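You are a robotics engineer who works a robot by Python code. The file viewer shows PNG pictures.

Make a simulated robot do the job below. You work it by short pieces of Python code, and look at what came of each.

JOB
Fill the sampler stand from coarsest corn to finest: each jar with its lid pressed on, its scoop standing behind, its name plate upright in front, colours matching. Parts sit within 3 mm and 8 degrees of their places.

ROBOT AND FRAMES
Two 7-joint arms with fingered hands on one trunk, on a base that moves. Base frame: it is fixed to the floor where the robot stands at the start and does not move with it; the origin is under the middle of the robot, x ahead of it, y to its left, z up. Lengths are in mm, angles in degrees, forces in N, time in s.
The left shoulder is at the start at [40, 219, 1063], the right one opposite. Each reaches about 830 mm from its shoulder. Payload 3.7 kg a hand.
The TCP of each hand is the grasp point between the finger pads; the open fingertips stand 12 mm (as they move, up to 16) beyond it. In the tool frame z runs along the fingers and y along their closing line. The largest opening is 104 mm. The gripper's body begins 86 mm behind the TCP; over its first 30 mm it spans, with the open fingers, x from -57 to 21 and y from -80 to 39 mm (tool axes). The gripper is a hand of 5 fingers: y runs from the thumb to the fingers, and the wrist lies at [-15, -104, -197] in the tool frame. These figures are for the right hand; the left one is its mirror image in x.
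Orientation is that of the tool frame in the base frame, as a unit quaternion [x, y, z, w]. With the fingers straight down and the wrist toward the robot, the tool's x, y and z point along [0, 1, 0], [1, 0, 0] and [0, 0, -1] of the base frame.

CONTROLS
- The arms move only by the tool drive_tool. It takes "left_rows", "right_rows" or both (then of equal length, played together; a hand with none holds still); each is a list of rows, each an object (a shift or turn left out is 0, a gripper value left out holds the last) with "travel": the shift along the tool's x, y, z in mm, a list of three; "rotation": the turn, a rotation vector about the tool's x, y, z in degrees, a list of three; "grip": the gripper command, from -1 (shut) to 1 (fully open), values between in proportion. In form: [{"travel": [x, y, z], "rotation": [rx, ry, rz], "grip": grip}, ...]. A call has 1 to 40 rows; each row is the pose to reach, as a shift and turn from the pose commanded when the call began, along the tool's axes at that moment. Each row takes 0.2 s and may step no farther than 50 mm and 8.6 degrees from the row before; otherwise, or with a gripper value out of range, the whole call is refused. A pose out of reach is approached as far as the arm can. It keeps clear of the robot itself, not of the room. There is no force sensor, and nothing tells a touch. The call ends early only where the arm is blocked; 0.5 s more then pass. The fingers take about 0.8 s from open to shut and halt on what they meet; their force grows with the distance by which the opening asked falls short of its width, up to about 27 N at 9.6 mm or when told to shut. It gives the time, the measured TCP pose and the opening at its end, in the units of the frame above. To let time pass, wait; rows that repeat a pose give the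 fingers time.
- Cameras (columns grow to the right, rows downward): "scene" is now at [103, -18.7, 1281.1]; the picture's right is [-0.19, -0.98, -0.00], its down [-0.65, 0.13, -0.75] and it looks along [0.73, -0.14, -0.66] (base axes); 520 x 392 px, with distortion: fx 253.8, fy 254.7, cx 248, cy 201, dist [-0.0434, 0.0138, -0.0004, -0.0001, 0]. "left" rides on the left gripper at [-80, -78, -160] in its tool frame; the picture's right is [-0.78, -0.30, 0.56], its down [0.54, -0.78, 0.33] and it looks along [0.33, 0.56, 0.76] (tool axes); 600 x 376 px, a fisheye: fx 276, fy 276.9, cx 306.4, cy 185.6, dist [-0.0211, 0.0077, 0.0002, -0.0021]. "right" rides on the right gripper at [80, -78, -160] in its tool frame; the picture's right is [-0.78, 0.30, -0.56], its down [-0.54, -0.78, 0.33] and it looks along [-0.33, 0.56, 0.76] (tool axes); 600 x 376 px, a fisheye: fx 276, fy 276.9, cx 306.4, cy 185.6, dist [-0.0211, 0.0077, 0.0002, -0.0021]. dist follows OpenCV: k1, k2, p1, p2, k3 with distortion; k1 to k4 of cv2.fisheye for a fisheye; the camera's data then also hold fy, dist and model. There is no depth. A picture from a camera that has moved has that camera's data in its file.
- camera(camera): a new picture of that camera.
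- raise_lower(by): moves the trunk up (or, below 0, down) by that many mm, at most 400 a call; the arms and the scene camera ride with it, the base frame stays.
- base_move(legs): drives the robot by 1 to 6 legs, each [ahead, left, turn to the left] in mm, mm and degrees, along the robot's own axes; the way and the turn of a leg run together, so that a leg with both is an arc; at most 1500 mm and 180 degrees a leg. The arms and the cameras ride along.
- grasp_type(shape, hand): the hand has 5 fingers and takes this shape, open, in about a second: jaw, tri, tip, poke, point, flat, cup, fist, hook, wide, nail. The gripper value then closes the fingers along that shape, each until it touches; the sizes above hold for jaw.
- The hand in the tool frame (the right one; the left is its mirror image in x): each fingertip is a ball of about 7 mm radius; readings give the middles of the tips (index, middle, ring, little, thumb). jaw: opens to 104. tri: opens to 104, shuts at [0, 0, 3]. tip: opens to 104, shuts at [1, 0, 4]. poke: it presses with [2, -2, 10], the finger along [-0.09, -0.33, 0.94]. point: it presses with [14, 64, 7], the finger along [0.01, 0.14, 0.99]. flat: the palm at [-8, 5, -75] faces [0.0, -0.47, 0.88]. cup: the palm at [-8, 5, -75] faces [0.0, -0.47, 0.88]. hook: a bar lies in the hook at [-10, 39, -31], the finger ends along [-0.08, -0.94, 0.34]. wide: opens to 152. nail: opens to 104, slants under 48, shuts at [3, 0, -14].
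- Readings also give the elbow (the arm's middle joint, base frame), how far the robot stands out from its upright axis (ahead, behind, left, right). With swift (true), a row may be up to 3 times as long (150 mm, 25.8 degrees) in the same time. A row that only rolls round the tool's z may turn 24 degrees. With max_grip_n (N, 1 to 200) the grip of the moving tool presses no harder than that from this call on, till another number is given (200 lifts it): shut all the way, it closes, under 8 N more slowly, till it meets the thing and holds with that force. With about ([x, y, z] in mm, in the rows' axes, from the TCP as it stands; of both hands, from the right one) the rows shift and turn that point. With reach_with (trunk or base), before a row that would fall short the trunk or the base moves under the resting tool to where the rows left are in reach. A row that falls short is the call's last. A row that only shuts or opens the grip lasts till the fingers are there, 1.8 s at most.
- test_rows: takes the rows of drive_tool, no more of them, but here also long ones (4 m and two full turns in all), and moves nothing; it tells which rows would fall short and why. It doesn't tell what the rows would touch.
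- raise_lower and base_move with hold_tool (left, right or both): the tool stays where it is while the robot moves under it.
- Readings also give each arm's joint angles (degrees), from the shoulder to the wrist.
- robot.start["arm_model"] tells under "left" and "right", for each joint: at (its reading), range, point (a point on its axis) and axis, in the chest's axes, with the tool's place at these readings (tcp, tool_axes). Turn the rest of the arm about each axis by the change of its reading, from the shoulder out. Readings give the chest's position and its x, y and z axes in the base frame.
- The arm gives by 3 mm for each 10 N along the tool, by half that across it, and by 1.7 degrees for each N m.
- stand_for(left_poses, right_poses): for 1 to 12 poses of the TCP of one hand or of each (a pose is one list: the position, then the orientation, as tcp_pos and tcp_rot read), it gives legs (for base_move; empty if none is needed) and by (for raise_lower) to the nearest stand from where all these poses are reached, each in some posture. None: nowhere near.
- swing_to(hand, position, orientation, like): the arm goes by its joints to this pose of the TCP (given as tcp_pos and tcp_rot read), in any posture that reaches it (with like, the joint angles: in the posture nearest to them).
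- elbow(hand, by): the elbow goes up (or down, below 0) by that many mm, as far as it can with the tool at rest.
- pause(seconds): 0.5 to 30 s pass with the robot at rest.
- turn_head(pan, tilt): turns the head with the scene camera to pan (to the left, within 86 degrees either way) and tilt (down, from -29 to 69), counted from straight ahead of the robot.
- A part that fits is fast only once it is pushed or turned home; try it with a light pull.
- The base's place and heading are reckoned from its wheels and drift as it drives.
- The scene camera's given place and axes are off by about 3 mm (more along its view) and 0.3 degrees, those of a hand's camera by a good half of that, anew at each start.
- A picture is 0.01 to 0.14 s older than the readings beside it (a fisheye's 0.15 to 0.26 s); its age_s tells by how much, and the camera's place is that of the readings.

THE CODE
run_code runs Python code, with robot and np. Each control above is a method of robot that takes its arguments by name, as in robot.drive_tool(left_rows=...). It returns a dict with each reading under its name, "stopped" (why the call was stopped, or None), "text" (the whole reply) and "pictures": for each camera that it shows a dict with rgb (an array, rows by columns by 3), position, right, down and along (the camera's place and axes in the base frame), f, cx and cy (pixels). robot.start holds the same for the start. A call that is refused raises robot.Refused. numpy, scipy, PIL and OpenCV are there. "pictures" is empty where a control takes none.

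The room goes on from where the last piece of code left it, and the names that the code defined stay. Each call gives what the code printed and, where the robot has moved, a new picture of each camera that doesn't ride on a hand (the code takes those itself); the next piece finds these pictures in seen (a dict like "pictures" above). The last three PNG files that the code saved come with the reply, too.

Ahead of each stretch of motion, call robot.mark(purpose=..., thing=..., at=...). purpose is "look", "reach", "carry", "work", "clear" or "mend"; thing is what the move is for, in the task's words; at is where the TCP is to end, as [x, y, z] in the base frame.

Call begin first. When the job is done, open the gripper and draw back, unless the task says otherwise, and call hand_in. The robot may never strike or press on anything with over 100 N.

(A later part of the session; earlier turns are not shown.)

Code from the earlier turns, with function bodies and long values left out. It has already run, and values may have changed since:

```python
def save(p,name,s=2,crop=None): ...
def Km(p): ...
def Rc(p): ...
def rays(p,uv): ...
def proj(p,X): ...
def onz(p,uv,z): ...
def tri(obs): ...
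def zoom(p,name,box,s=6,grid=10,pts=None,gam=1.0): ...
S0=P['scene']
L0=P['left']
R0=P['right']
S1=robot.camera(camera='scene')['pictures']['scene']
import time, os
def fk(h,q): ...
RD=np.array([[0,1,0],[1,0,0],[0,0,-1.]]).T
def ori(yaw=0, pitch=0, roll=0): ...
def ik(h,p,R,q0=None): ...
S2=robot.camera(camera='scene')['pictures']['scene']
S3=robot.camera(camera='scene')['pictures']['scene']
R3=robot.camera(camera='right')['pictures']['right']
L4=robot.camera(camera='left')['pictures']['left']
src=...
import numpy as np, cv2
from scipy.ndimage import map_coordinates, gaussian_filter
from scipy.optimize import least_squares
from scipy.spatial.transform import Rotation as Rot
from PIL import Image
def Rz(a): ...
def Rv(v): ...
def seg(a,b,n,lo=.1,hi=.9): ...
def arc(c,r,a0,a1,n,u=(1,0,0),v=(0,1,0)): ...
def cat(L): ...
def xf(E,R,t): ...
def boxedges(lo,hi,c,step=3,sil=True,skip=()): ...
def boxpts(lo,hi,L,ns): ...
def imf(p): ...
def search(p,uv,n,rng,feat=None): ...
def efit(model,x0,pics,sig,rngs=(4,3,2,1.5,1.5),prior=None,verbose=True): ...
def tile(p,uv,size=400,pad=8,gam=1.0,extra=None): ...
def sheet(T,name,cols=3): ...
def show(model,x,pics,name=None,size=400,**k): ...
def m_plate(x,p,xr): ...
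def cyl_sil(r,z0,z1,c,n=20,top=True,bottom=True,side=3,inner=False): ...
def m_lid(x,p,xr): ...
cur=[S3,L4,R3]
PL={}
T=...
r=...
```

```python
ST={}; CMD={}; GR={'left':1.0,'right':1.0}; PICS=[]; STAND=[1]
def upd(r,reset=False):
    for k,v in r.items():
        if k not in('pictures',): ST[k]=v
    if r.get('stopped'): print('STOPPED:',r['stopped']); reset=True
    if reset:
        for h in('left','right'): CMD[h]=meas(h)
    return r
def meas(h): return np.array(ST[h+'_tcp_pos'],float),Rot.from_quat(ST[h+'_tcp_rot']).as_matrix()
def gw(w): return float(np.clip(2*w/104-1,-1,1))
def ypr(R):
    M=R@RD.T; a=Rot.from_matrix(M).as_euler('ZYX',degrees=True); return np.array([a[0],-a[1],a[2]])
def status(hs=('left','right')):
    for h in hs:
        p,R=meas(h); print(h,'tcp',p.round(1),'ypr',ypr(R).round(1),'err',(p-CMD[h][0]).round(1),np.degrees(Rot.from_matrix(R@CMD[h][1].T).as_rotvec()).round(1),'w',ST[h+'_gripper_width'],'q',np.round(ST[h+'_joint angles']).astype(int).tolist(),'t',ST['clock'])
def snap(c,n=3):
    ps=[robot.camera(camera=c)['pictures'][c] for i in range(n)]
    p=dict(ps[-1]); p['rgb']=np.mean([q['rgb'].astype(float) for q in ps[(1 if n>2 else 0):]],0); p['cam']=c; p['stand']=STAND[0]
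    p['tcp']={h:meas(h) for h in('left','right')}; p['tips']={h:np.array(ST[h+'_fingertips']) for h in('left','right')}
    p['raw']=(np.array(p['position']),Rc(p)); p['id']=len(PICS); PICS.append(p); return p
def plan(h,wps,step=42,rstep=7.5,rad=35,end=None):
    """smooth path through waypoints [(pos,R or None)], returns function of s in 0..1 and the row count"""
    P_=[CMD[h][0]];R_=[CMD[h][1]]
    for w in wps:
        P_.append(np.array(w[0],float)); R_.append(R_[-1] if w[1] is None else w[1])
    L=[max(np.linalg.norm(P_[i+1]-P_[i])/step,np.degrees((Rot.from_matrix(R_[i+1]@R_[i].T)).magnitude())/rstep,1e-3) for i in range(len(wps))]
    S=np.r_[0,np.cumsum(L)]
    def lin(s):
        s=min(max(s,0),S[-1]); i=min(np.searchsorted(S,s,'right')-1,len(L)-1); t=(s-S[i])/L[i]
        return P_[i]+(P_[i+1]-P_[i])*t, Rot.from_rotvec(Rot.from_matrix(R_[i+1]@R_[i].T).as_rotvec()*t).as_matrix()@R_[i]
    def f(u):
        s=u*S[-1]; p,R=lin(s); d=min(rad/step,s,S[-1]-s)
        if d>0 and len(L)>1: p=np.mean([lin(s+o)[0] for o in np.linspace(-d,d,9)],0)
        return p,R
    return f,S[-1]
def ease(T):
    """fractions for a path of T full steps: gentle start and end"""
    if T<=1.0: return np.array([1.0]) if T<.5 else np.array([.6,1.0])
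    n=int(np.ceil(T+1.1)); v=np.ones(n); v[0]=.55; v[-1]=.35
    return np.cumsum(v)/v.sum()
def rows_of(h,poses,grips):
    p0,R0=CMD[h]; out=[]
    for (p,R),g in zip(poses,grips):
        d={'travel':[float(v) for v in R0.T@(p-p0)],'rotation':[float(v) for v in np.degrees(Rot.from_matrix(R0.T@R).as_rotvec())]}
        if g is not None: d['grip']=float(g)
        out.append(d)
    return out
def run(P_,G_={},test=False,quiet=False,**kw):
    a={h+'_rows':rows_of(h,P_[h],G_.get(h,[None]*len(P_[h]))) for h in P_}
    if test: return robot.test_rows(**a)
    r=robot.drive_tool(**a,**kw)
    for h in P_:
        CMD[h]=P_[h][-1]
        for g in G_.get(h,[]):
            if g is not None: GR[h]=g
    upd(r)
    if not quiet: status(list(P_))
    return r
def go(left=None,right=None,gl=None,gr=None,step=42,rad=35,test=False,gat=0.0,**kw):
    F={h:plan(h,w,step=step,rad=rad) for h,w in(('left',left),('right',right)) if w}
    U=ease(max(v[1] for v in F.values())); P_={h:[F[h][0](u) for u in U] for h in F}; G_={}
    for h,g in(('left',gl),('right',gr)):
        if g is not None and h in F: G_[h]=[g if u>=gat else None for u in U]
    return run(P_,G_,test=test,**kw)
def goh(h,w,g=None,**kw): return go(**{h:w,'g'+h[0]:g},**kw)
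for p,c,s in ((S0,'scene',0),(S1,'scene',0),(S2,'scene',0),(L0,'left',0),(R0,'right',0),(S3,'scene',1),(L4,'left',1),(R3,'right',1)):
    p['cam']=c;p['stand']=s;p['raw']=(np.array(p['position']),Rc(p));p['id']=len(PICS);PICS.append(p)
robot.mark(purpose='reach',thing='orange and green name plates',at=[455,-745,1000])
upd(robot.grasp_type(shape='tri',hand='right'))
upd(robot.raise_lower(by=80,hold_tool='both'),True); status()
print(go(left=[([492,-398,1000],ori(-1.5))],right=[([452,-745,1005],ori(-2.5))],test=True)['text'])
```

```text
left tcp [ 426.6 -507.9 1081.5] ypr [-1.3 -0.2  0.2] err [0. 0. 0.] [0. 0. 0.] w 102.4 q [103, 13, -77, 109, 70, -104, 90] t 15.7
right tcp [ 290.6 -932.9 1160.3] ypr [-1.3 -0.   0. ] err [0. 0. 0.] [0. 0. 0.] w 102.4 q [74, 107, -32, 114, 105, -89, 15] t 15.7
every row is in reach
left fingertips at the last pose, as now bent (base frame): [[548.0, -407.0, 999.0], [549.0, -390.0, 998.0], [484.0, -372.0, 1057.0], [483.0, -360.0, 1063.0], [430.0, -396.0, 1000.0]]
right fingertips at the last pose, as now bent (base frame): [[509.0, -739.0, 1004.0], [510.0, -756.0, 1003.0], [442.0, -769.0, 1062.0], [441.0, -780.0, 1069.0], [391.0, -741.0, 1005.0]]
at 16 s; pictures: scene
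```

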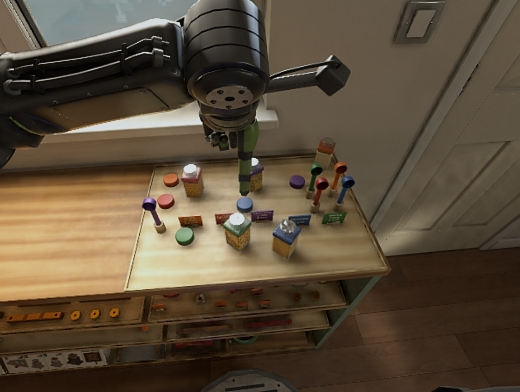

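```python
S5=snap('scene')
go(left=[([492,-398,1000],ori(-1.5))],right=[([452,-745,1005],ori(-2.5))],gl=gw(24),gr=gw(20))
print(ST['left_fingertips'],ST['right_fingertips'])
S6=snap('scene');L6=snap('left');R6=snap('right')
save(S6,'a.png',2.5);save(L6,'b.png',2.3);save(R6,'c.png',2.3)
```

```text
left tcp [ 490.3 -396.7 1002.9] ypr [-1.3 -0.2  0.2] err [-1.7  1.3  2.9] [0.2 0.2 0.2] w 22.6 q [95, 34, -84, 114, 61, -89, 79] t 18.6
right tcp [ 451.1 -744.1 1006.8] ypr [-2.3  0.2  0.2] err [-0.9  0.9  1.8] [ 0.2 -0.2  0.2] w 19.1 q [62, 62, -43, 125, 60, -93, 51] t 18.6
[[-8.6, 18.5, 4.2], [8.4, 19.1, 4.3], [24.6, -6.0, -55.1], [35.8, -7.9, -62.1], [-0.1, -19.8, 3.0]] [[9.4, 17.0, 3.7], [-8.7, 16.9, 3.4], [-25.1, -6.9, -55.1], [-35.6, -8.4, -62.2], [0.0, -17.7, 3.8]]
at 19 s; pictures: scene, a.png, b.png, c.png
```

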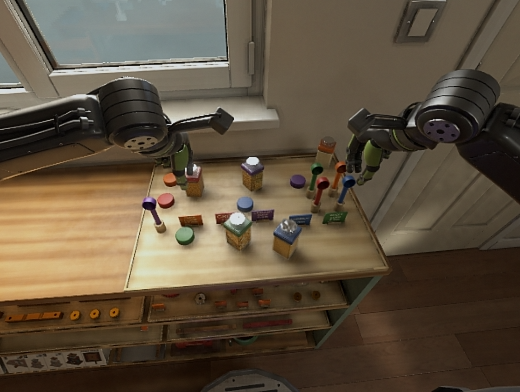

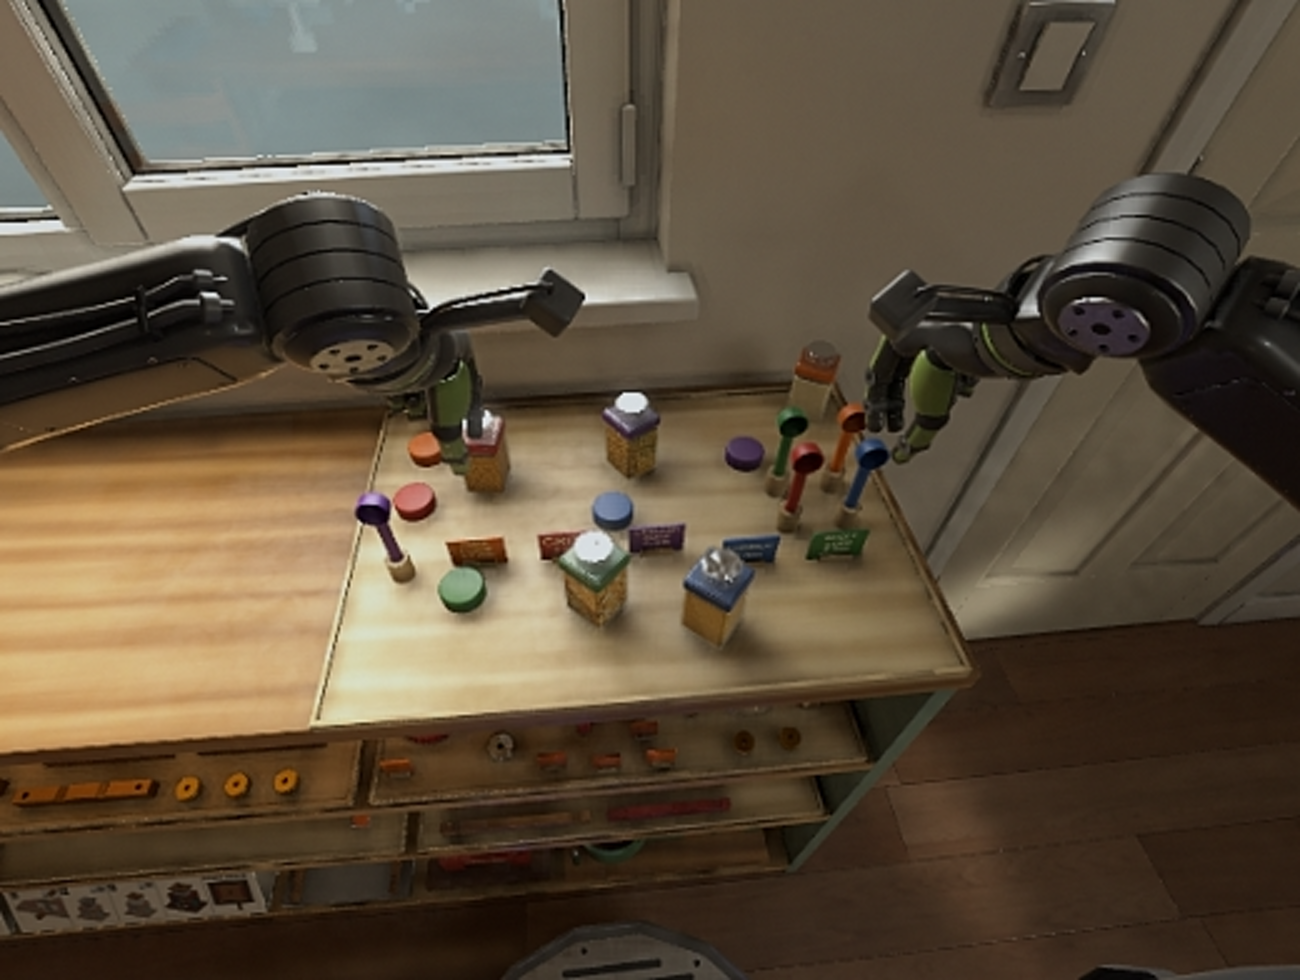

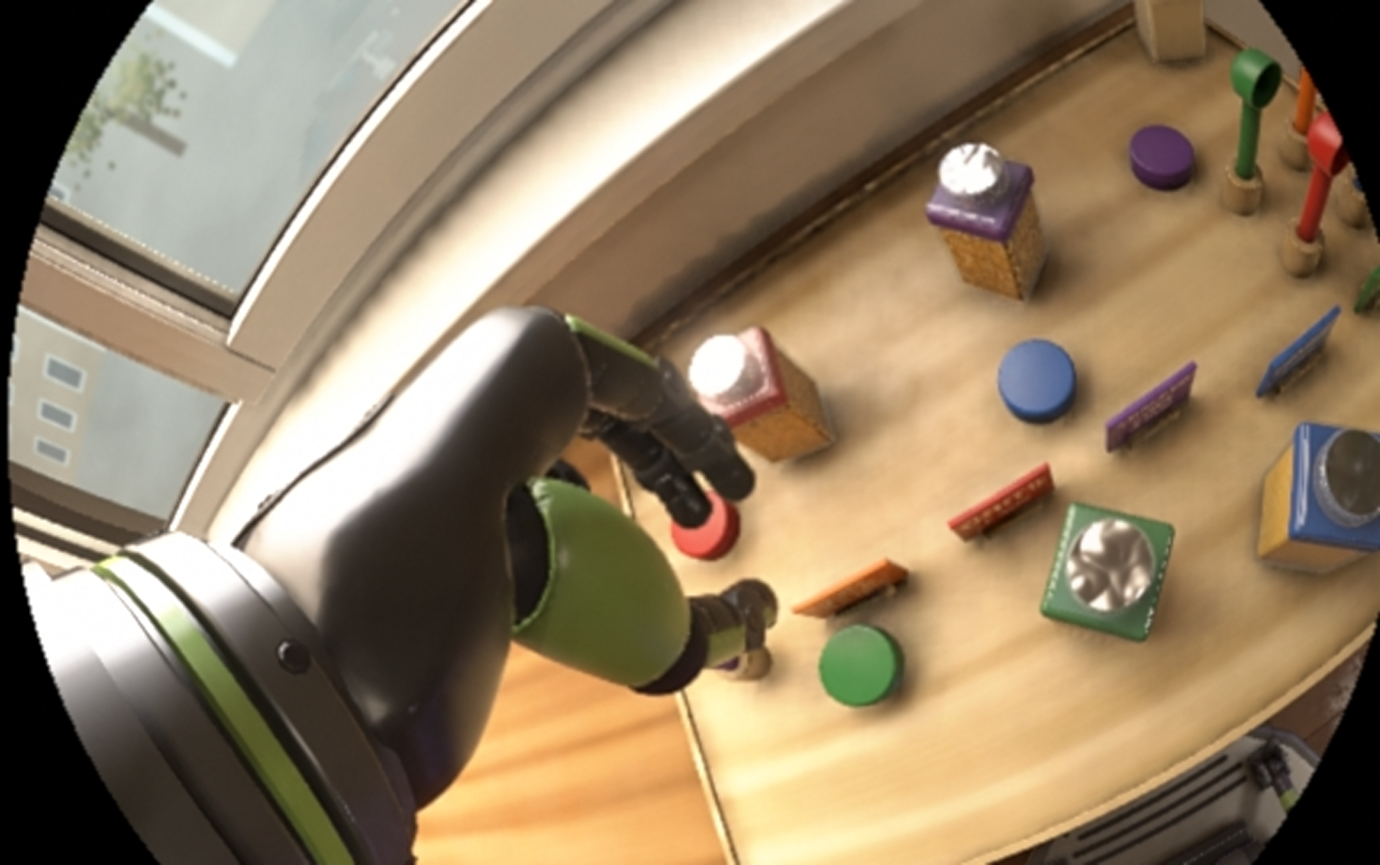

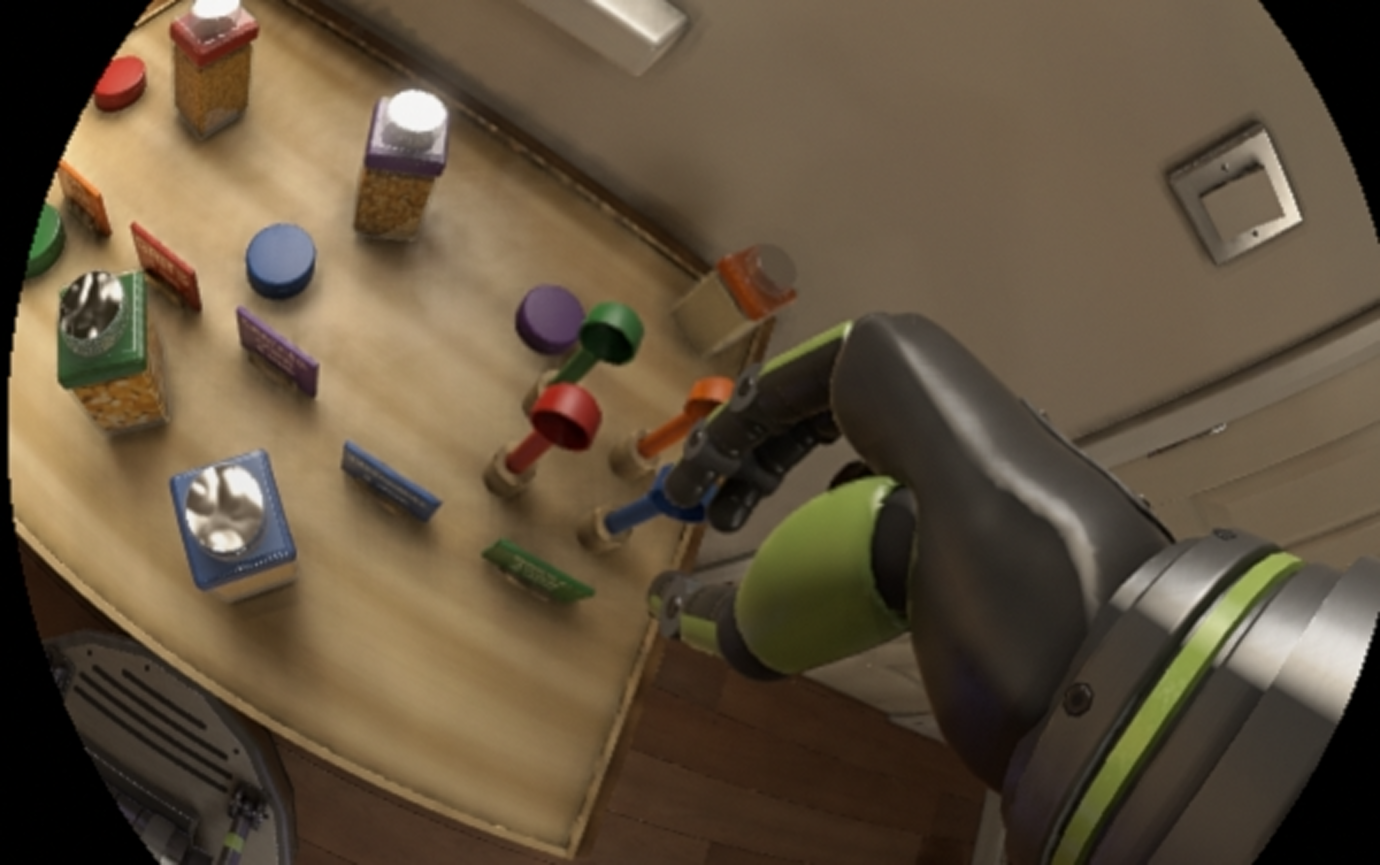

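```python
zoom(R6,'a.png',(195,110,360,275),7,gam=.75)
zoom(R6,'b.png',(10,0,210,270),4.5,gam=.75)
zoom(L6,'c.png',(400,130,600,300),6,gam=.85)
for c,p in (('left',L6),('right',R6)):
    t,R=p['tcp'][c]
    print(c,R.T@(p['position']-t),(R.T@Rc(p)).T.round(4).tolist())
```

```text
left [ -79.84  -78.56 -159.3 ] [[-0.7768, -0.2946, 0.5567], [0.5348, -0.7753, 0.3359], [0.3327, 0.5586, 0.7598]]
right [  78.54  -77.31 -159.79] [[-0.7764, 0.2966, -0.5561], [-0.5339, -0.7784, 0.3302], [-0.3349, 0.5533, 0.7627]]
at 19 s; pictures: a.png, b.png, c.png
```

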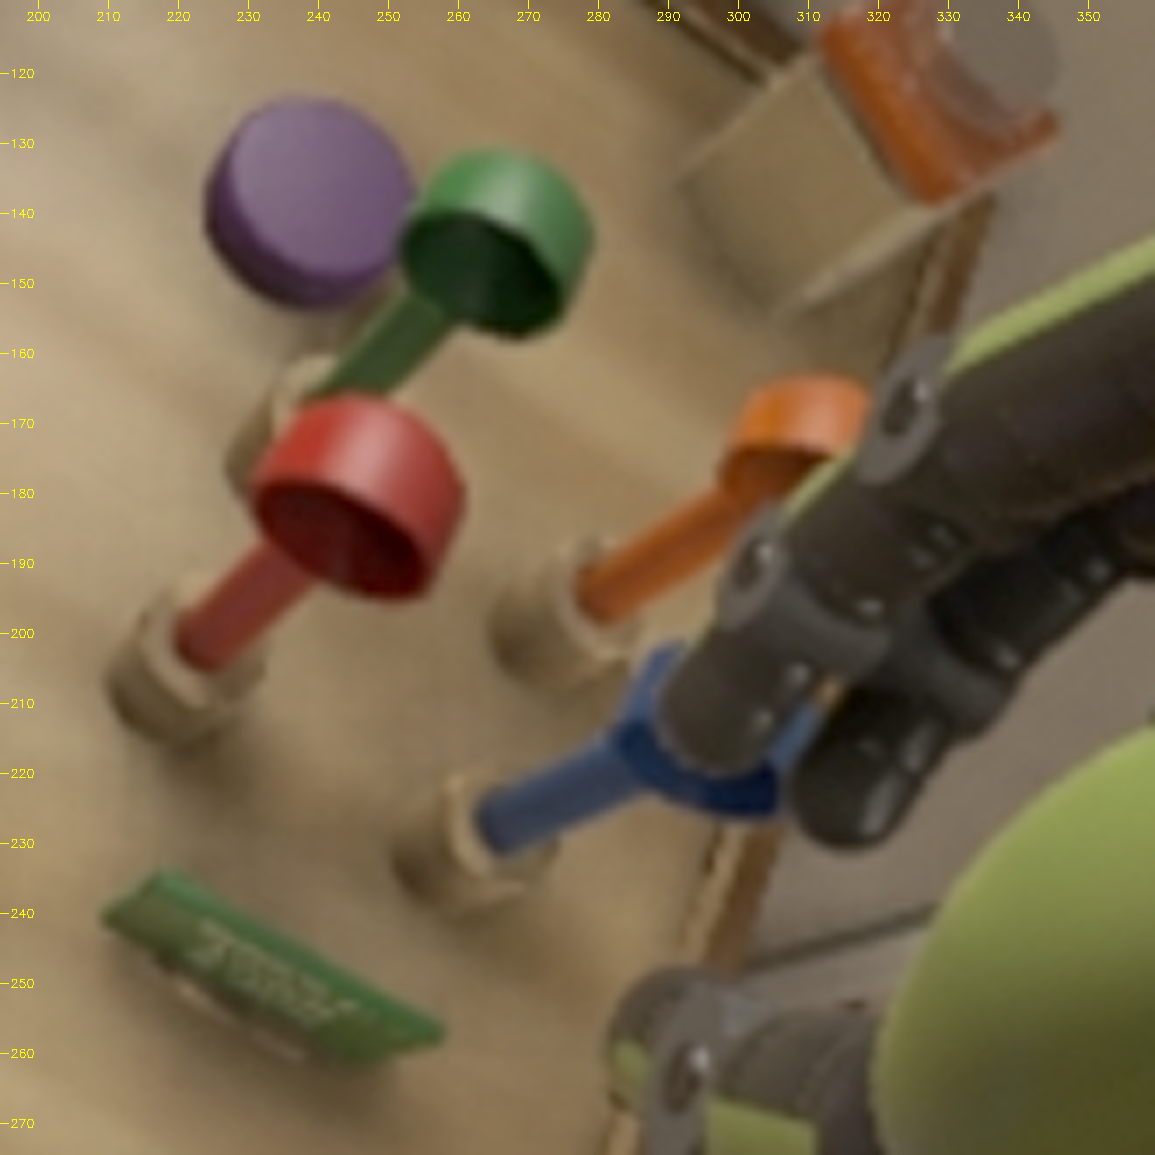

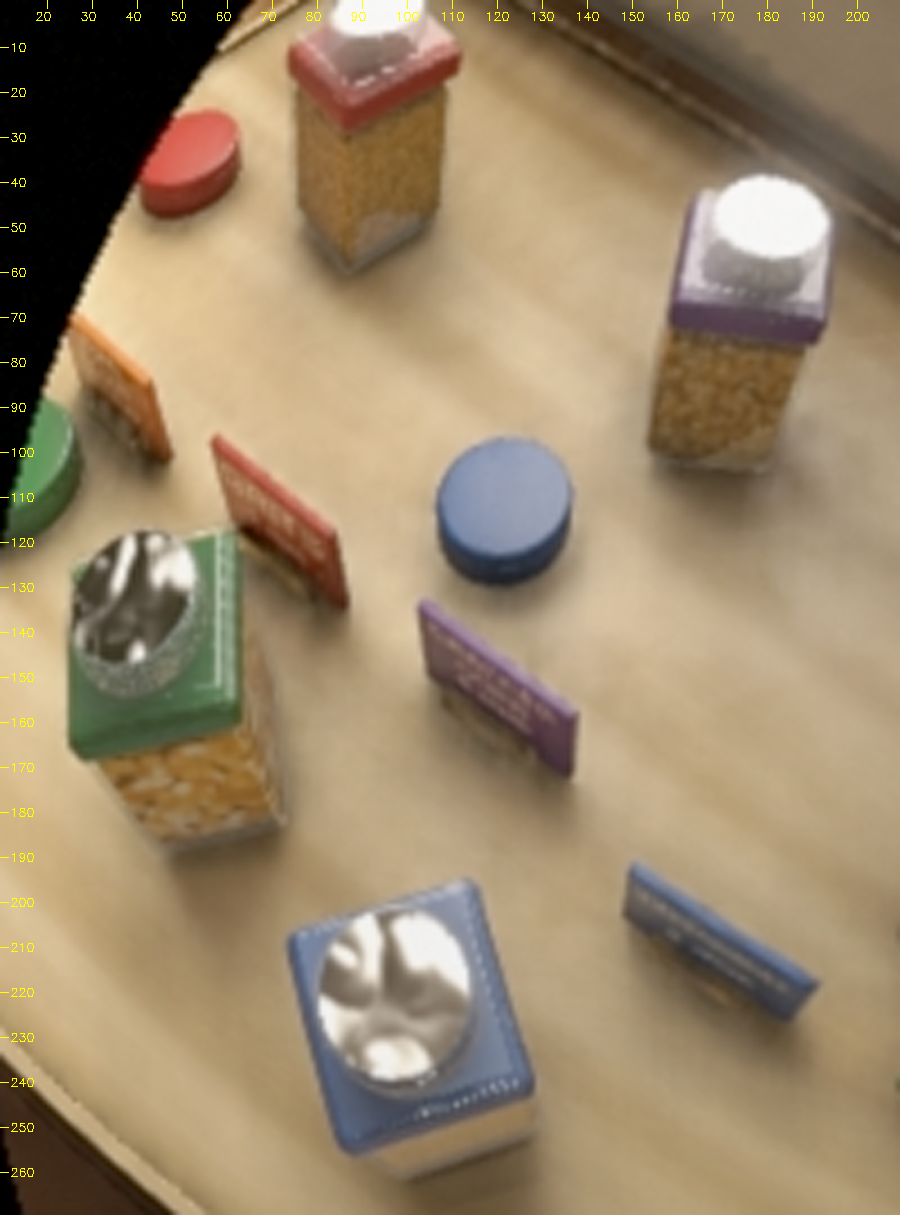

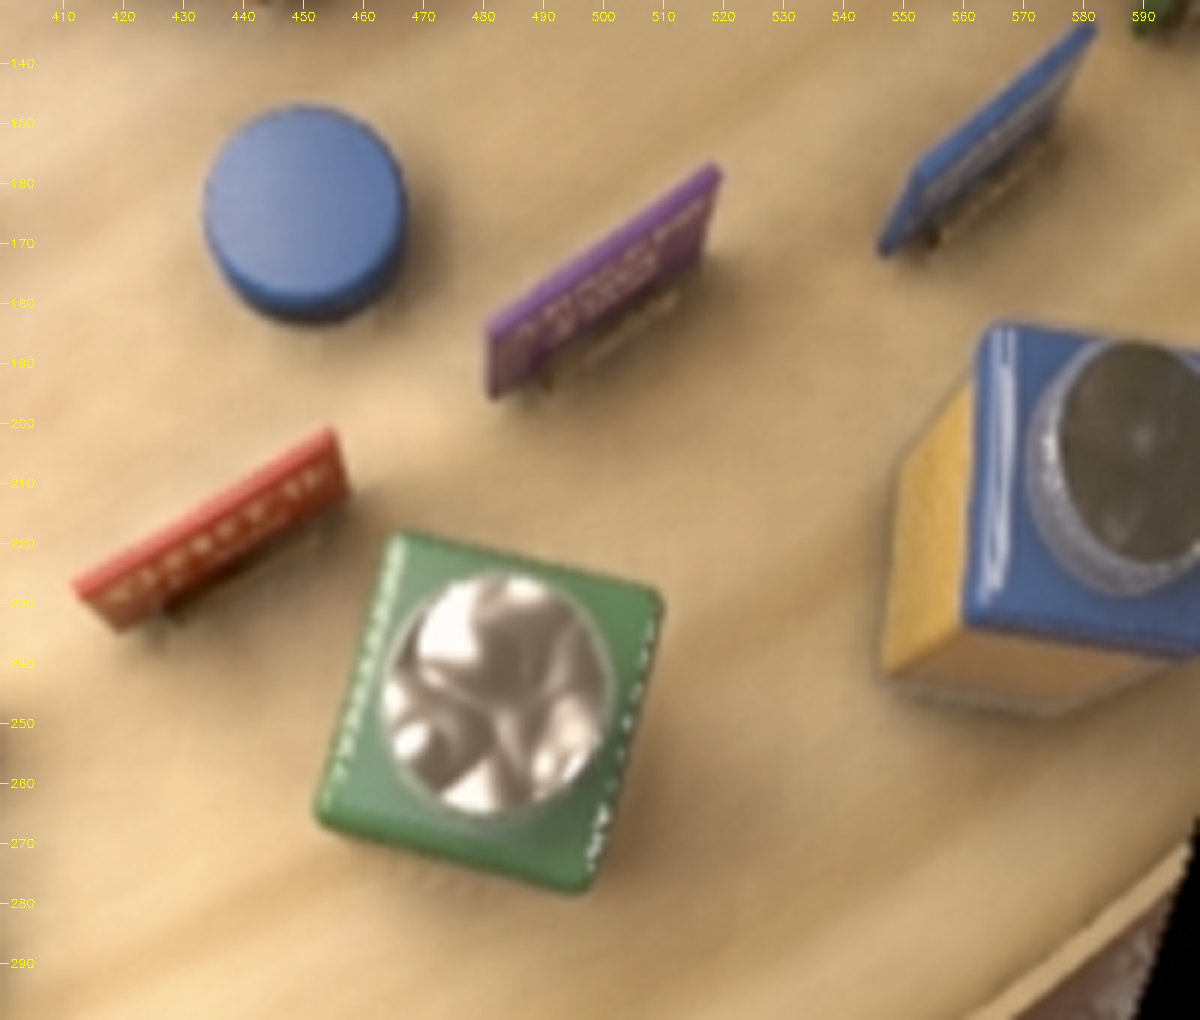

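```python
src2=r'''
V={}   # name -> values ; SG name -> prior sigma ; PR name -> prior mean
SG={};PR={};OB={}
def setv(k,v,sg): V[k]=np.array(v,float);PR[k]=V[k].copy();SG[k]=np.array(sg,float)*np.ones(len(V[k]))
def pose_pic(p,V_=None):
    V_=V_ or V; t,R=p['raw']; m=V_['m_'+p['cam']]+V_['p%d'%p['id']]
    t=t+R@m[:3]; R=R@rv(m[3:]); s=V_['s%d'%p['stand']]; Z=rz(s[2]); b=SB[p['stand']]
    return Z@(t-b)+b+np.r_[s[:2],0], Z@R
def rv(v): return cv2.Rodrigues(np.radians(np.array(v,float)))[0]
def rz(a):
    a=np.radians(a);c,s=np.cos(a),np.sin(a);return np.array([[c,-s,0],[s,c,0],[0,0,1.]])
def pj(p,t,R,X):
    c=(X-t)@R; k=p['dist']
    if p['model']=='fisheye':
        r=np.hypot(c[:,0],c[:,1]); th=np.arctan2(r,c[:,2]); t2=th*th
        s=th*(1+t2*(k[0]+t2*(k[1]+t2*(k[2]+t2*k[3]))))/np.maximum(r,1e-9)
        return np.stack([p['f']*c[:,0]*s+p['cx'],p['fy']*c[:,1]*s+p['cy']],1)
    x=c[:,0]/c[:,2]; y=c[:,1]/c[:,2]; r2=x*x+y*y; f=1+r2*(k[0]+r2*(k[1]+r2*k[4]))
    return np.stack([p['f']*(x*f+2*k[2]*x*y+k[3]*(r2+2*x*x))+p['cx'],p['fy']*(y*f+k[2]*(r2+2*y*y)+2*k[3]*x*y)+p['cy']],1)
def sync(p):
    t,R=pose_pic(p); p['position']=t; p['right'],p['down'],p['along']=R.T
def regpic(p):
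    if 'p%d'%p['id'] not in V: setv('p%d'%p['id'],np.zeros(6),[.7]*3+[.12]*3)
    sync(p)
def opose(x): return rv([x[3],x[4],0])@rz(x[5]),x[:3]
# shapes: (dims, camera in object frame, reference dims) -> points, tangents
def g_plate(d,c,dr):
    def g(d): return [-d[2]/2,-d[0]/2,-d[1]],[d[2]/2,d[0]/2,0]
    lo,hi=g(dr); L=boxedges(lo,hi,c,skip=[(1,0,0),(1,1,0)]); lo,hi=g(d); E=boxpts(lo,hi,L,(0,18,10))
    xx=lo[0] if c[0]<0 else hi[0]
    return cat([E,seg([xx,lo[1],lo[2]],[xx,lo[1]+11,lo[2]],3,.25,.8),seg([xx,hi[1],lo[2]],[xx,hi[1]-11,lo[2]],3,.25,.8)])
def g_lid(d,c,dr): return cyl_sil(d[0],-d[1],0,c,n=18)
def g_jar(d,c,dr):
    # origin: top of neck. d: neck r, collar width, collar top depth, collar bottom depth, body width, height
    def g(d): return [-d[1]/2,-d[1]/2,-d[3]],[d[1]/2,d[1]/2,-d[2]]
    lo,hi=g(dr); L=boxedges(lo,hi,c); E0=boxpts(lo,hi,L,(12,12,2))[0]
    s=(0-c[2])/(E0[:,2]-c[2]); Q=c+(E0-c)*s[:,None]; A=E0[:,:2];B=Q[:,:2]-A
    t=np.clip(-(A*B).sum(1)/((B*B).sum(1)+1e-9),0,1); keep=np.linalg.norm(A+B*t[:,None],axis=1)>dr[0]+2.5
    lo,hi=g(d); E=boxpts(lo,hi,L,(12,12,2))
    return cat([(E[0][keep],E[1][keep]),arc([0,0,0],d[0],0,348,30)])
def g_jarb(d,c,dr):
    def g(d): return [-d[4]/2,-d[4]/2,-d[5]],[d[4]/2,d[4]/2,-d[3]-8]
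    lo,hi=g(dr); L=[l for l in boxedges(lo,hi,c) if l[0]==2 or l[4]==0]
    lo,hi=g(d); return cat([g_jar(d,c,dr),boxpts(lo,hi,L,(6,6,8))])
def g_scoop(d,c,dr):
    # origin: on handle axis at the bowl's height. d: bowl r, front, back, handle r, visible handle end depth, back r
    Pm=np.array([[0,0,-1.],[0,1,0],[1,0,0]])   # bowl frame: z = -x (toward the opening)
    cb=Pm.T@c if False else np.array([c[2],c[1],-c[0]])
    a=np.degrees(np.arctan2(cb[1],cb[0])); dd=np.hypot(cb[0],cb[1]); b=np.degrees(np.arccos(min(dr[0]/dd,1)))
    L=[arc([0,0,d[1]],d[0],0,345,24),arc([0,0,-d[2]],d[5],a-b+8,a+b-8,14)]
    X,T=cat(L); X=np.c_[-X[:,2],X[:,1],X[:,0]]; T=np.c_[-T[:,2],T[:,1],T[:,0]]
    el=np.clip(c[2]/np.hypot(c[0],c[1]),0,4); z1=-min(dr[0]+6+el*dr[1]*1.3,dr[4]-20)
    return cat([(X,T),cyl_sil(d[3],-dr[4],z1,c,top=False,bottom=False,side=10)])
def pts_of(o,p,V_=None,ref=None):
    V_=V_ or V; g,dk=OB[o]
    if ref is None:
        R,t=opose(V_[o]); ref=(R.T@(pose_pic(p,V_)[0]-t),V_[dk].copy())
    R,t=opose(V_[o]); X,T=g(V_[dk],ref[0],ref[1]); return X@R.T+t,T@R.T,ref
def match(o,p,rng,pre=0):
    X,T,ref=pts_of(o,p); t,R=pose_pic(p); uv=pj(p,t,R,X); tt=pj(p,t,R,X+.2*T)-uv; tt/=np.linalg.norm(tt,axis=1,keepdims=True)+1e-12
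    n=np.c_[tt[:,1],-tt[:,0]]; H,W=p['rgb'].shape[:2]
    if (((X-t)@R)[:,2]<10).any() or ((uv[:,0]>2)&(uv[:,1]>2)&(uv[:,0]<W-3)&(uv[:,1]<H-3)).mean()<.3: return None
    sh=np.zeros(2)
    if pre:
        if '_g' not in p: f=imf(p); p['_g']=(cv2.Sobel(f,-1,1,0,ksize=3)/8,cv2.Sobel(f,-1,0,1,ksize=3)/8)
        g=np.arange(-pre,pre+.1,.5); S=np.array([(a,b) for a in g for b in g]); q=(uv[None]+S[:,None]).astype(np.float32)
        gx,gy=[cv2.remap(G.astype(np.float32),q[...,0],q[...,1],cv2.INTER_LINEAR) for G in p['_g']]
        m=np.linalg.norm(gx*n[None,:,0,None]+gy*n[None,:,1,None],axis=2); sc=np.sqrt(np.minimum(m,30)).mean(1)*(1-.1*(S**2).sum(1)/pre**2); sh=S[sc.argmax()]
    d,w=search(p,uv+sh,n,rng)
    if p['model']=='fisheye': w=w*(np.hypot(uv[:,0]-p['cx'],uv[:,1]-p['cy'])<292)
    return dict(o=o,p=p,ref=ref,q=uv+sh+n*d[:,None],n=n,w=w,inl=float(((np.abs(d)<.7)&(w>.3)).mean()),sh=sh)
def resid(m,V_):
    t,R=pose_pic(m['p'],V_); return ((pj(m['p'],t,R,pts_of(m['o'],m['p'],V_,m['ref'])[0])-m['q'])*m['n']).sum(1)
def solve(pairs,free,sched=((2,3),(1.5,1.5),(1.3,0)),mininl=.35,verbose=True,spx=.6):
    free=[k for k in free]; off={};N=0
    for k in free: off[k]=N; N+=len(V[k])
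    for rng,pre in sched:
        M=[m for m in (match(o,p,rng,pre) for o,p in pairs) if m and m['inl']>=mininl]
        for it,c in enumerate(((3,1.5,.7,.5) if pre else (.6,.45,.45))):
            A=np.zeros((N,N));b=np.zeros(N)
            for k in free:
                i=off[k]+np.arange(len(V[k])); w=1/np.maximum(SG[k],1e-4)**2; A[i,i]+=w; b[i]-=w*(V[k]-PR[k])
            for m in M:
                p=m['p']; r0=resid(m,V); I=[];J=[]
                for k in (m['o'],OB[m['o']][1],'m_'+p['cam'],'p%d'%p['id'],'s%d'%p['stand']):
                    if k not in off: continue
                    for j in range(len(V[k])):
                        if SG[k][j]<=0: continue
                        v=V[k][j]; V[k][j]=v+.02; J.append((resid(m,V)-r0)/.02); V[k][j]=v; I.append(off[k]+j)
                if not I: continue
                J=np.array(J).T; w=m['w']/(1+(r0/c)**2)/spx**2
                A[np.ix_(I,I)]+=J.T@(J*w[:,None]); b[I]-=J.T@(w*r0)
            dx=np.linalg.solve(A,b)
            for k in free: V[k]=V[k]+dx[off[k]:off[k]+len(V[k])]*(SG[k]>0)
    C=np.linalg.inv(A); sd=np.sqrt(np.diag(C)); solve.M=M; solve.sd={k:sd[off[k]:off[k]+len(V[k])] for k in free}
    for o,p in pairs: sync(p)
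    if verbose:
        for k in free:
            if verbose==2 or not (k[0]=='p' and k[1].isdigit()): print(' ',k,V[k].round(2),'sd',solve.sd[k].round(1))
        if len(M)<14: print('  inl',[(m['o'],m['p']['id'],round(float(((np.abs(resid(m,V))<.6)&(m['w']>.3)).mean()),2)) for m in M])
    return M
def look(pairs,name='a.png',size=300,cols=6,gam=.8,pad=7):
    T=[]
    for o,p in pairs:
        t,R=pose_pic(p); im=tile(p,pj(p,t,R,pts_of(o,p)[0]),size,gam=gam,pad=pad); cv2.putText(im,'%s %d'%(o,p['id']),(50,12),0,.4,(255,255,0),1); T.append(im)
    sheet(T,name,cols)
'''
open('/workdir/ba.py','w').write(src2); exec(src2)
SB={0:np.array([500.,-470,0]),1:np.array([500.,-470,0])}
setv('s0',[0,0,0],[20,20,2]); setv('s1',[0,0,0],0)
setv('m_scene',np.zeros(6),[2.5,2.5,4,.25,.25,.25]); setv('m_left',np.zeros(6),[1.3,1.3,2,.15,.15,.15]); setv('m_right',np.zeros(6),[1.3,1.3,2,.15,.15,.15])
for p in PICS: regpic(p)
setv('d_plate',[54,36,3],[3,4,1]); setv('d_lid',[20,14],[3,4]); setv('d_jar',[17,46,13,24,42,92],[2,3,4,5,0,0]); setv('d_scoop',[14,9,9,5,78,14],[2,4,4,1,0,3])
s=2.3
pts={'Lblue':[(L6,(450.3,163)),(R6,(121.7,111)),(S3,(243.7,179.7))],
'Lpurple':[(L6,(505,66)),(R6,(239.5,136.5)),(S3,(301,157))],
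'Lgreen':[(L6,(374,289)),(S3,(176.8,212))],
'Lred':[(R6,(52,32.5)),(S3,(157.3,176.7))],
'Lorange':[(S3,(163.7,155.7))],
'Jgreen':[(L6,(483,245)),(R6,(39.5,132)),(S3,(234.7,192))],
'Jblue':[(R6,(97,220.5)),(S3,(292,198.5)),(L4,(461.5,233))],
'Jpurple':[(L6,(422.5,73)),(R6,(181,48)),(L4,(352,126))],
'Jred':[(L6,(311.5,158)),(S3,(183.5,141))],
'Jorange':[(R6,(336,115)),(L4,(441,26.5)),(S3,(334,114.5))],
'Sred':[(R6,(246,181)),(L4,(480,114.5)),(S3,(329.5,155.3))],
'Sgreen':[(R6,(265.5,144)),(L4,(456.5,89.5)),(S3,(322.5,141))],
'Sblue':[(L4,(514,90.5)),(S3,(358,153.7)),(R3,(191.7,102))],
'Sorange':[(L4,(489,67.5)),(S3,(349.3,140)),(R3,(207.5,86))],
'Spurple':[(S3,(136.3,176))],
'Porange':[(L6,(366.5,254.5)),(S3,(182.7,192.5))],
'Pred':[(L6,(433.5,214)),(R6,(70.5,106))],
'Ppurple':[(L6,(500,170)),(R6,(120.5,145))],
'Pblue':[(L6,(567,146)),(R6,(171,204.5))],
'Pgreen':[(R6,(237.7,245.3)),(L4,(516.5,146))]}
X0={}
for n,o in pts.items():
    X0[n]=tri(o)[0] if len(o)>1 else onz(o[0][0],[o[0][1]],{'L':851,'S':936}[n[0]])[0]
    print(n,X0[n].round(1), np.abs(tri(o)[1]).max() if len(o)>1 else '')
for n,p,a,b in [('green',L6,(465,218),(510,228)),('blue',R6,(74,207),(114,195)),('purple',R6,(158,68),(193,71)),('red',R6,(87,23),(112,11)),('orange',L4,(434,43),(458,39))]:
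    q=onz(p,[a,b],915); d=q[1]-q[0]; print(n,(np.degrees(np.arctan2(d[1],d[0]))+45)%90-45,np.linalg.norm(d))
```

```text
Lblue [ 546.  -527.9  849. ] 1.4
Lpurple [ 608.6 -686.1  853.4] 1.5
Lgreen [ 461.8 -373.8  854.5] 0.3
Lred [ 590.6 -315.8  845.5] 0.3
Lorange [ 667.5 -325.1  851. ] 
Jgreen [ 436.5 -499.2  923.8] 2.8
Jblue [ 403.8 -603.5  926.6] 1.2
Jpurple [ 621.2 -558.3  923.9] 0.8
Jred [ 610.  -395.5  930.4] 0.2
Jorange [ 674.7 -782.   934.1] 1.2
Sred [ 503.8 -706.9  940.3] 0.7
Sgreen [ 552.9 -707.8  941.9] 0.6
Sblue [ 504.8 -773.1  935.9] 0.9
Sorange [ 557.2 -775.5  934.2] 0.8
Spurple [ 494.8 -308.8  936. ] 
Porange [ 497.3 -388.9  875.8] 0.4
Pred [ 499.5 -475.7  869.3] 1.3
Ppurple [ 495.6 -565.7  869.4] 1.2
Pblue [ 467.4 -653.7  869.3] 1.8
Pgreen [ 457.4 -735.9  894.7] 0.6
green 43.71574752754714 43.28661851026822
blue -42.72148344920857 41.23033801621272
purple 34.57396102486797 44.1766994397867
red -12.532579114857086 40.99445228467795
orange -32.84087605855352 43.097095154019605
at 19 s; pictures: none, as the robot has not moved
```

```python
COL=['green','purple','red','blue','orange']
jy={'green':43.7,'blue':-42.7,'purple':34.6,'red':-12.5,'orange':-32.8}
X0['Pgreen']=np.array([463,-744,873.]); X0['Jorange']=np.array([683,-788,928.])
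for c in COL:
    for k,g,d,z in(('L',g_lid,'d_lid',850),('J',g_jar,'d_jar',926),('P',g_plate,'d_plate',873),('S',g_scoop,'d_scoop',937)):
        n=k+c; p,uv=pts[n][0]; X=(onz(p,[uv],z)[0]+X0[n])/2
        OB[n]=(g,d)
        setv(n,np.r_[X,0,0,jy[c] if k=='J' else -2],{'L':[9,9,9,0,0,0],'J':[9,9,9,0,0,6],'P':[9,9,9,0,2,4],'S':[9,9,9,2,2,8]}[k])
near=[S3,L4,R3,S6,L6,R6]
pairs=[(o,p) for o in OB for p in near]
t0=time.time()
M=solve(pairs,list(OB)+['d_plate','d_lid','d_jar','d_scoop','m_scene','m_left','m_right']+['p%d'%p['id'] for p in near],sched=((2.5,4),(2,3),(1.5,1.5),(1.3,0)),mininl=.45,verbose=2)
print(time.time()-t0,len(M))
look([(o,p) for o,p in [('Jgreen',L6),('Jgreen',R6),('Jblue',R6),('Jpurple',R6),('Jpurple',L6),('Jorange',R6),('Sred',R6),('Sgreen',L6),('Sblue',L4),('Sblue',R3),('Spurple',S6),('Jorange',L4),('Pgreen',R6),('Porange',L6),('Ppurple',R6),('Ppurple',L6),('Lblue',L6),('Lblue',R6)]])
```

```text
Lgreen [ 464.65 -370.78  846.86    0.      0.     -2.  ] sd [1.2 1.2 1.4 0.  0.  0. ]
  Jgreen [ 435.26 -498.93  925.17    0.      0.     43.9 ] sd [1.  1.  1.2 0.  0.  0.4]
  Pgreen [ 462.21 -743.47  872.25    0.      1.61   -2.64] sd [1.1 1.  1.4 0.  0.5 0.3]
  Sgreen [ 559.04 -710.39  934.94   -0.27   -0.8    -2.93] sd [1.2 1.  1.2 0.2 0.5 0.7]
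  Lpurple [ 612.79 -689.15  848.9     0.      0.     -2.  ] sd [1.3 1.1 1.4 0.  0.  0. ]
  Jpurple [ 620.12 -556.95  925.99    0.      0.     31.05] sd [1.2 1.  1.3 0.  0.  0.5]
  Ppurple [ 492.48 -565.61  869.74    0.     -1.29   -2.26] sd [1.1 1.  1.3 0.  0.5 0.3]
  Spurple [ 494.46 -310.25  933.75   -1.      1.48   -1.83] sd [2.7 1.6 2.6 0.7 1.3 1.9]
  Lred [ 587.39 -314.75  847.44    0.      0.     -2.  ] sd [1.4 1.4 1.6 0.  0.  0. ]
  Jred [ 615.79 -394.35  924.41    0.      0.    -12.05] sd [1.3 1.2 1.3 0.  0.  0.6]
  Pred [ 497.11 -475.87  869.73    0.      0.5    -2.41] sd [1.1 1.1 1.3 0.  0.5 0.3]
  Sred [ 507.43 -708.46  934.8     0.     -0.43   -2.54] sd [1.2 1.  1.2 0.2 0.5 0.8]
  Lblue [ 545.79 -527.42  848.02    0.      0.     -2.  ] sd [1.2 1.  1.4 0.  0.  0. ]
  Jblue [ 402.61 -603.26  925.66    0.      0.    -42.66] sd [1.  0.9 1.2 0.  0.  0.3]
  Pblue [ 465.96 -653.96  870.88    0.      1.61   -2.54] sd [1.1 1.  1.3 0.  0.5 0.3]
  Sblue [ 504.83 -771.61  935.02   -0.27   -0.38   -2.29] sd [1.2 1.  1.3 0.3 0.5 0.8]
  Lorange [ 670.11 -322.42  846.98    0.      0.     -2.  ] sd [1.6 1.4 1.6 0.  0.  0. ]
  Jorange [ 685.31 -788.07  925.76    0.      0.    -29.47] sd [1.5 1.2 1.4 0.  0.  0.6]
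  Porange [ 498.79 -387.08  869.98    0.     -2.41   -2.6 ] sd [1.2 1.2 1.4 0.  0.5 0.3]
  Sorange [ 556.71 -773.74  934.72   -0.56   -0.41   -2.14] sd [1.2 1.1 1.3 0.4 0.6 0.9]
  d_plate [54.96 37.89  2.83] sd [0.2 0.5 0.2]
  d_lid [21.71 14.54] sd [0.1 0.3]
  d_jar [16.55 44.66 15.89 27.54 42.   92.  ] sd [0.1 0.2 0.3 0.2 0.  0. ]
  d_scoop [13.83  8.3   7.05  5.3  78.   12.45] sd [0.1 0.4 0.5 0.1 0.  0.2]
  m_scene [ 2.31  1.43 -0.43 -0.07 -0.18  0.07] sd [1.2 1.2 1.5 0.1 0.1 0.1]
  m_left [-0.74 -0.45  1.59 -0.05  0.14 -0.07] sd [0.9 0.9 1.1 0.1 0.1 0.1]
  m_right [ 0.29  0.42 -3.04 -0.04 -0.04 -0.02] sd [1.  0.9 1.2 0.1 0.1 0.1]
  p5 [ 0.12 -0.1  -0.07 -0.01 -0.02  0.  ] sd [0.6 0.6 0.5 0.1 0.1 0.1]
  p6 [-0.19  0.64  0.18  0.02 -0.05  0.02] sd [0.5 0.5 0.5 0.1 0.1 0.1]
  p7 [-0.25 -0.03  0.2   0.03 -0.12 -0.05] sd [0.6 0.6 0.6 0.1 0.1 0.1]
  p9 [ 0.06  0.21  0.06 -0.01 -0.03  0.02] sd [0.6 0.6 0.5 0.1 0.1 0.1]
  p10 [-0.02 -0.77  0.01 -0.05  0.14 -0.06] sd [0.5 0.5 0.5 0.1 0.1 0.1]
  p11 [ 0.33  0.15 -0.57 -0.06  0.1   0.03] sd [0.6 0.6 0.6 0.1 0.1 0.1]
30.62331533432007 103
at 19 s; pictures: a.png
```

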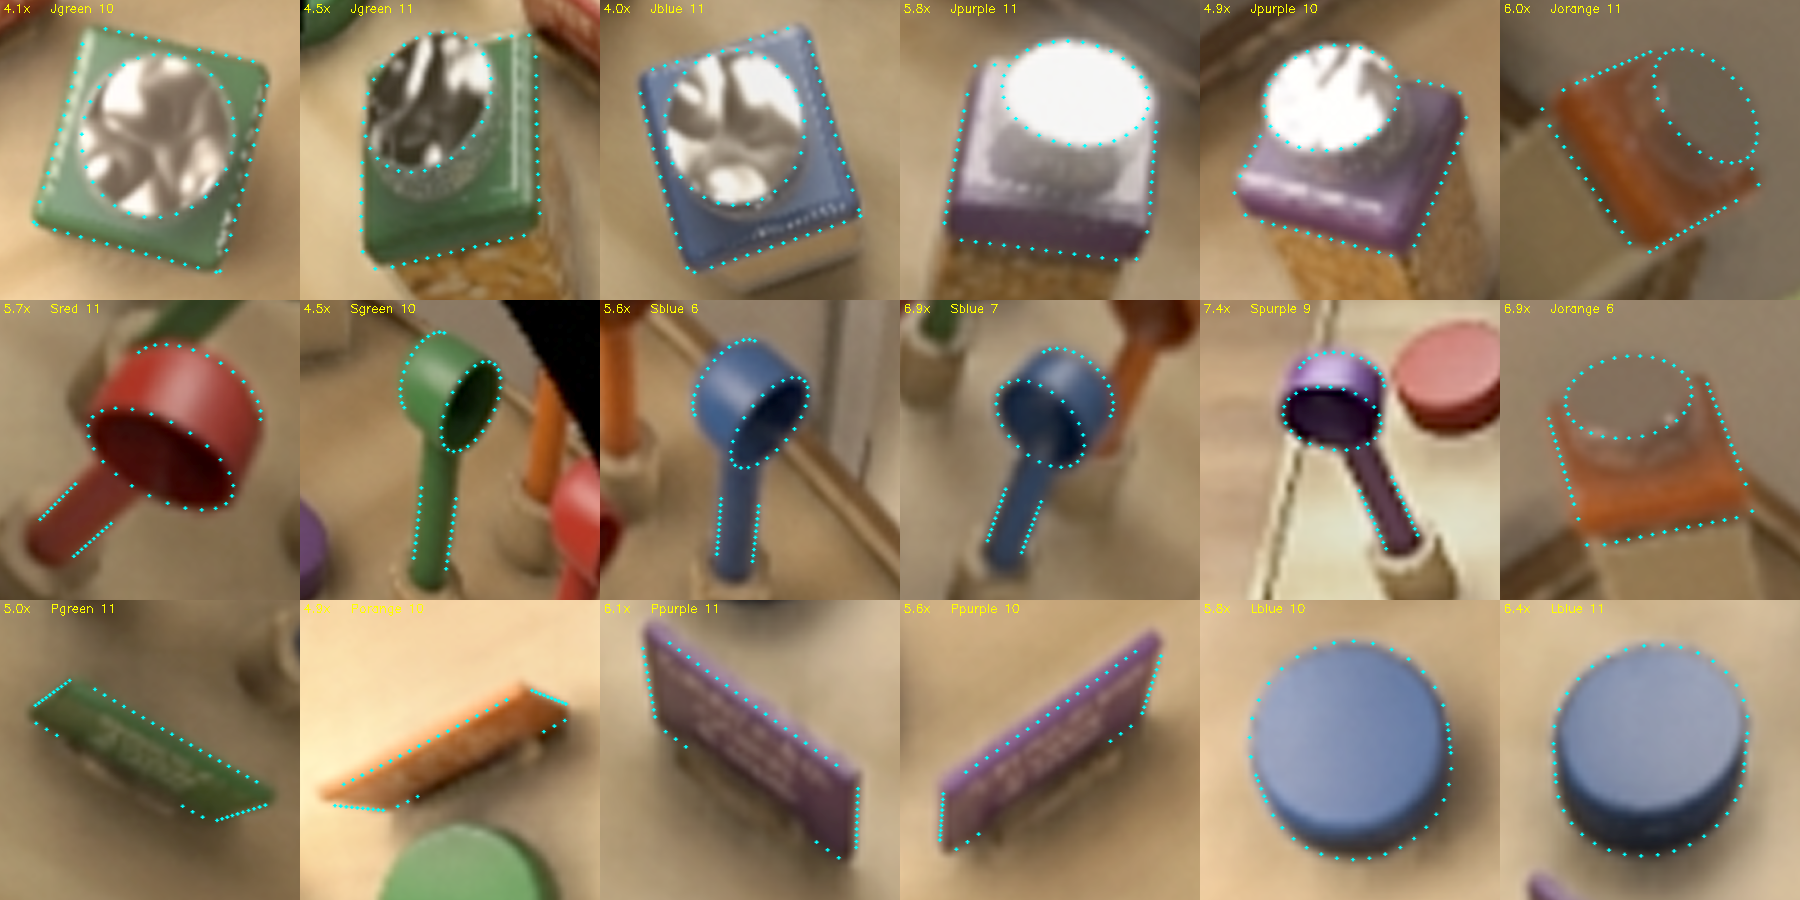

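```python
def gridpic(p,h,x,name,box,s,ys=range(-80,61,10),zs=range(-130,21,10),gam=.6):
    t,R=p['tcp'][h]
    im=np.asarray(p['rgb']).astype(np.uint8)[box[1]:box[3],box[0]:box[2]]
    im=cv2.resize(im,None,fx=s,fy=s,interpolation=cv2.INTER_CUBIC); im=(255*(im/255.)**gam).astype(np.uint8).copy()
    f=lambda X:((proj(p,np.array(X)@R.T+t)-box[:2]+.5)*s).astype(np.int32)
    for y in ys:
        q=f([[x,y,z] for z in zs]); cv2.polylines(im,[q],False,(0,255,255) if y%20==0 else (0,130,255),1); cv2.putText(im,'y%d'%y,tuple(int(v) for v in q[-1]),0,.4,(255,255,0),1)
    for z in zs:
        q=f([[x,y,z] for y in ys]); cv2.polylines(im,[q],False,(255,0,255) if z%20==0 else (150,0,150),1); cv2.putText(im,'z%d'%z,tuple(int(v) for v in q[-1]),0,.4,(255,255,0),1)
    for q in f(p['tips'][h]): cv2.circle(im,tuple(int(v) for v in q),4,(255,0,0),-1)
    Image.fromarray(im).save(name)
gridpic(R6,'right',9,'a.png',(240,90,480,350),4)
gridpic(S6,'right',0,'b.png',(325,100,425,200),10)
```

```text
at 19 s; pictures: a.png, b.png
```

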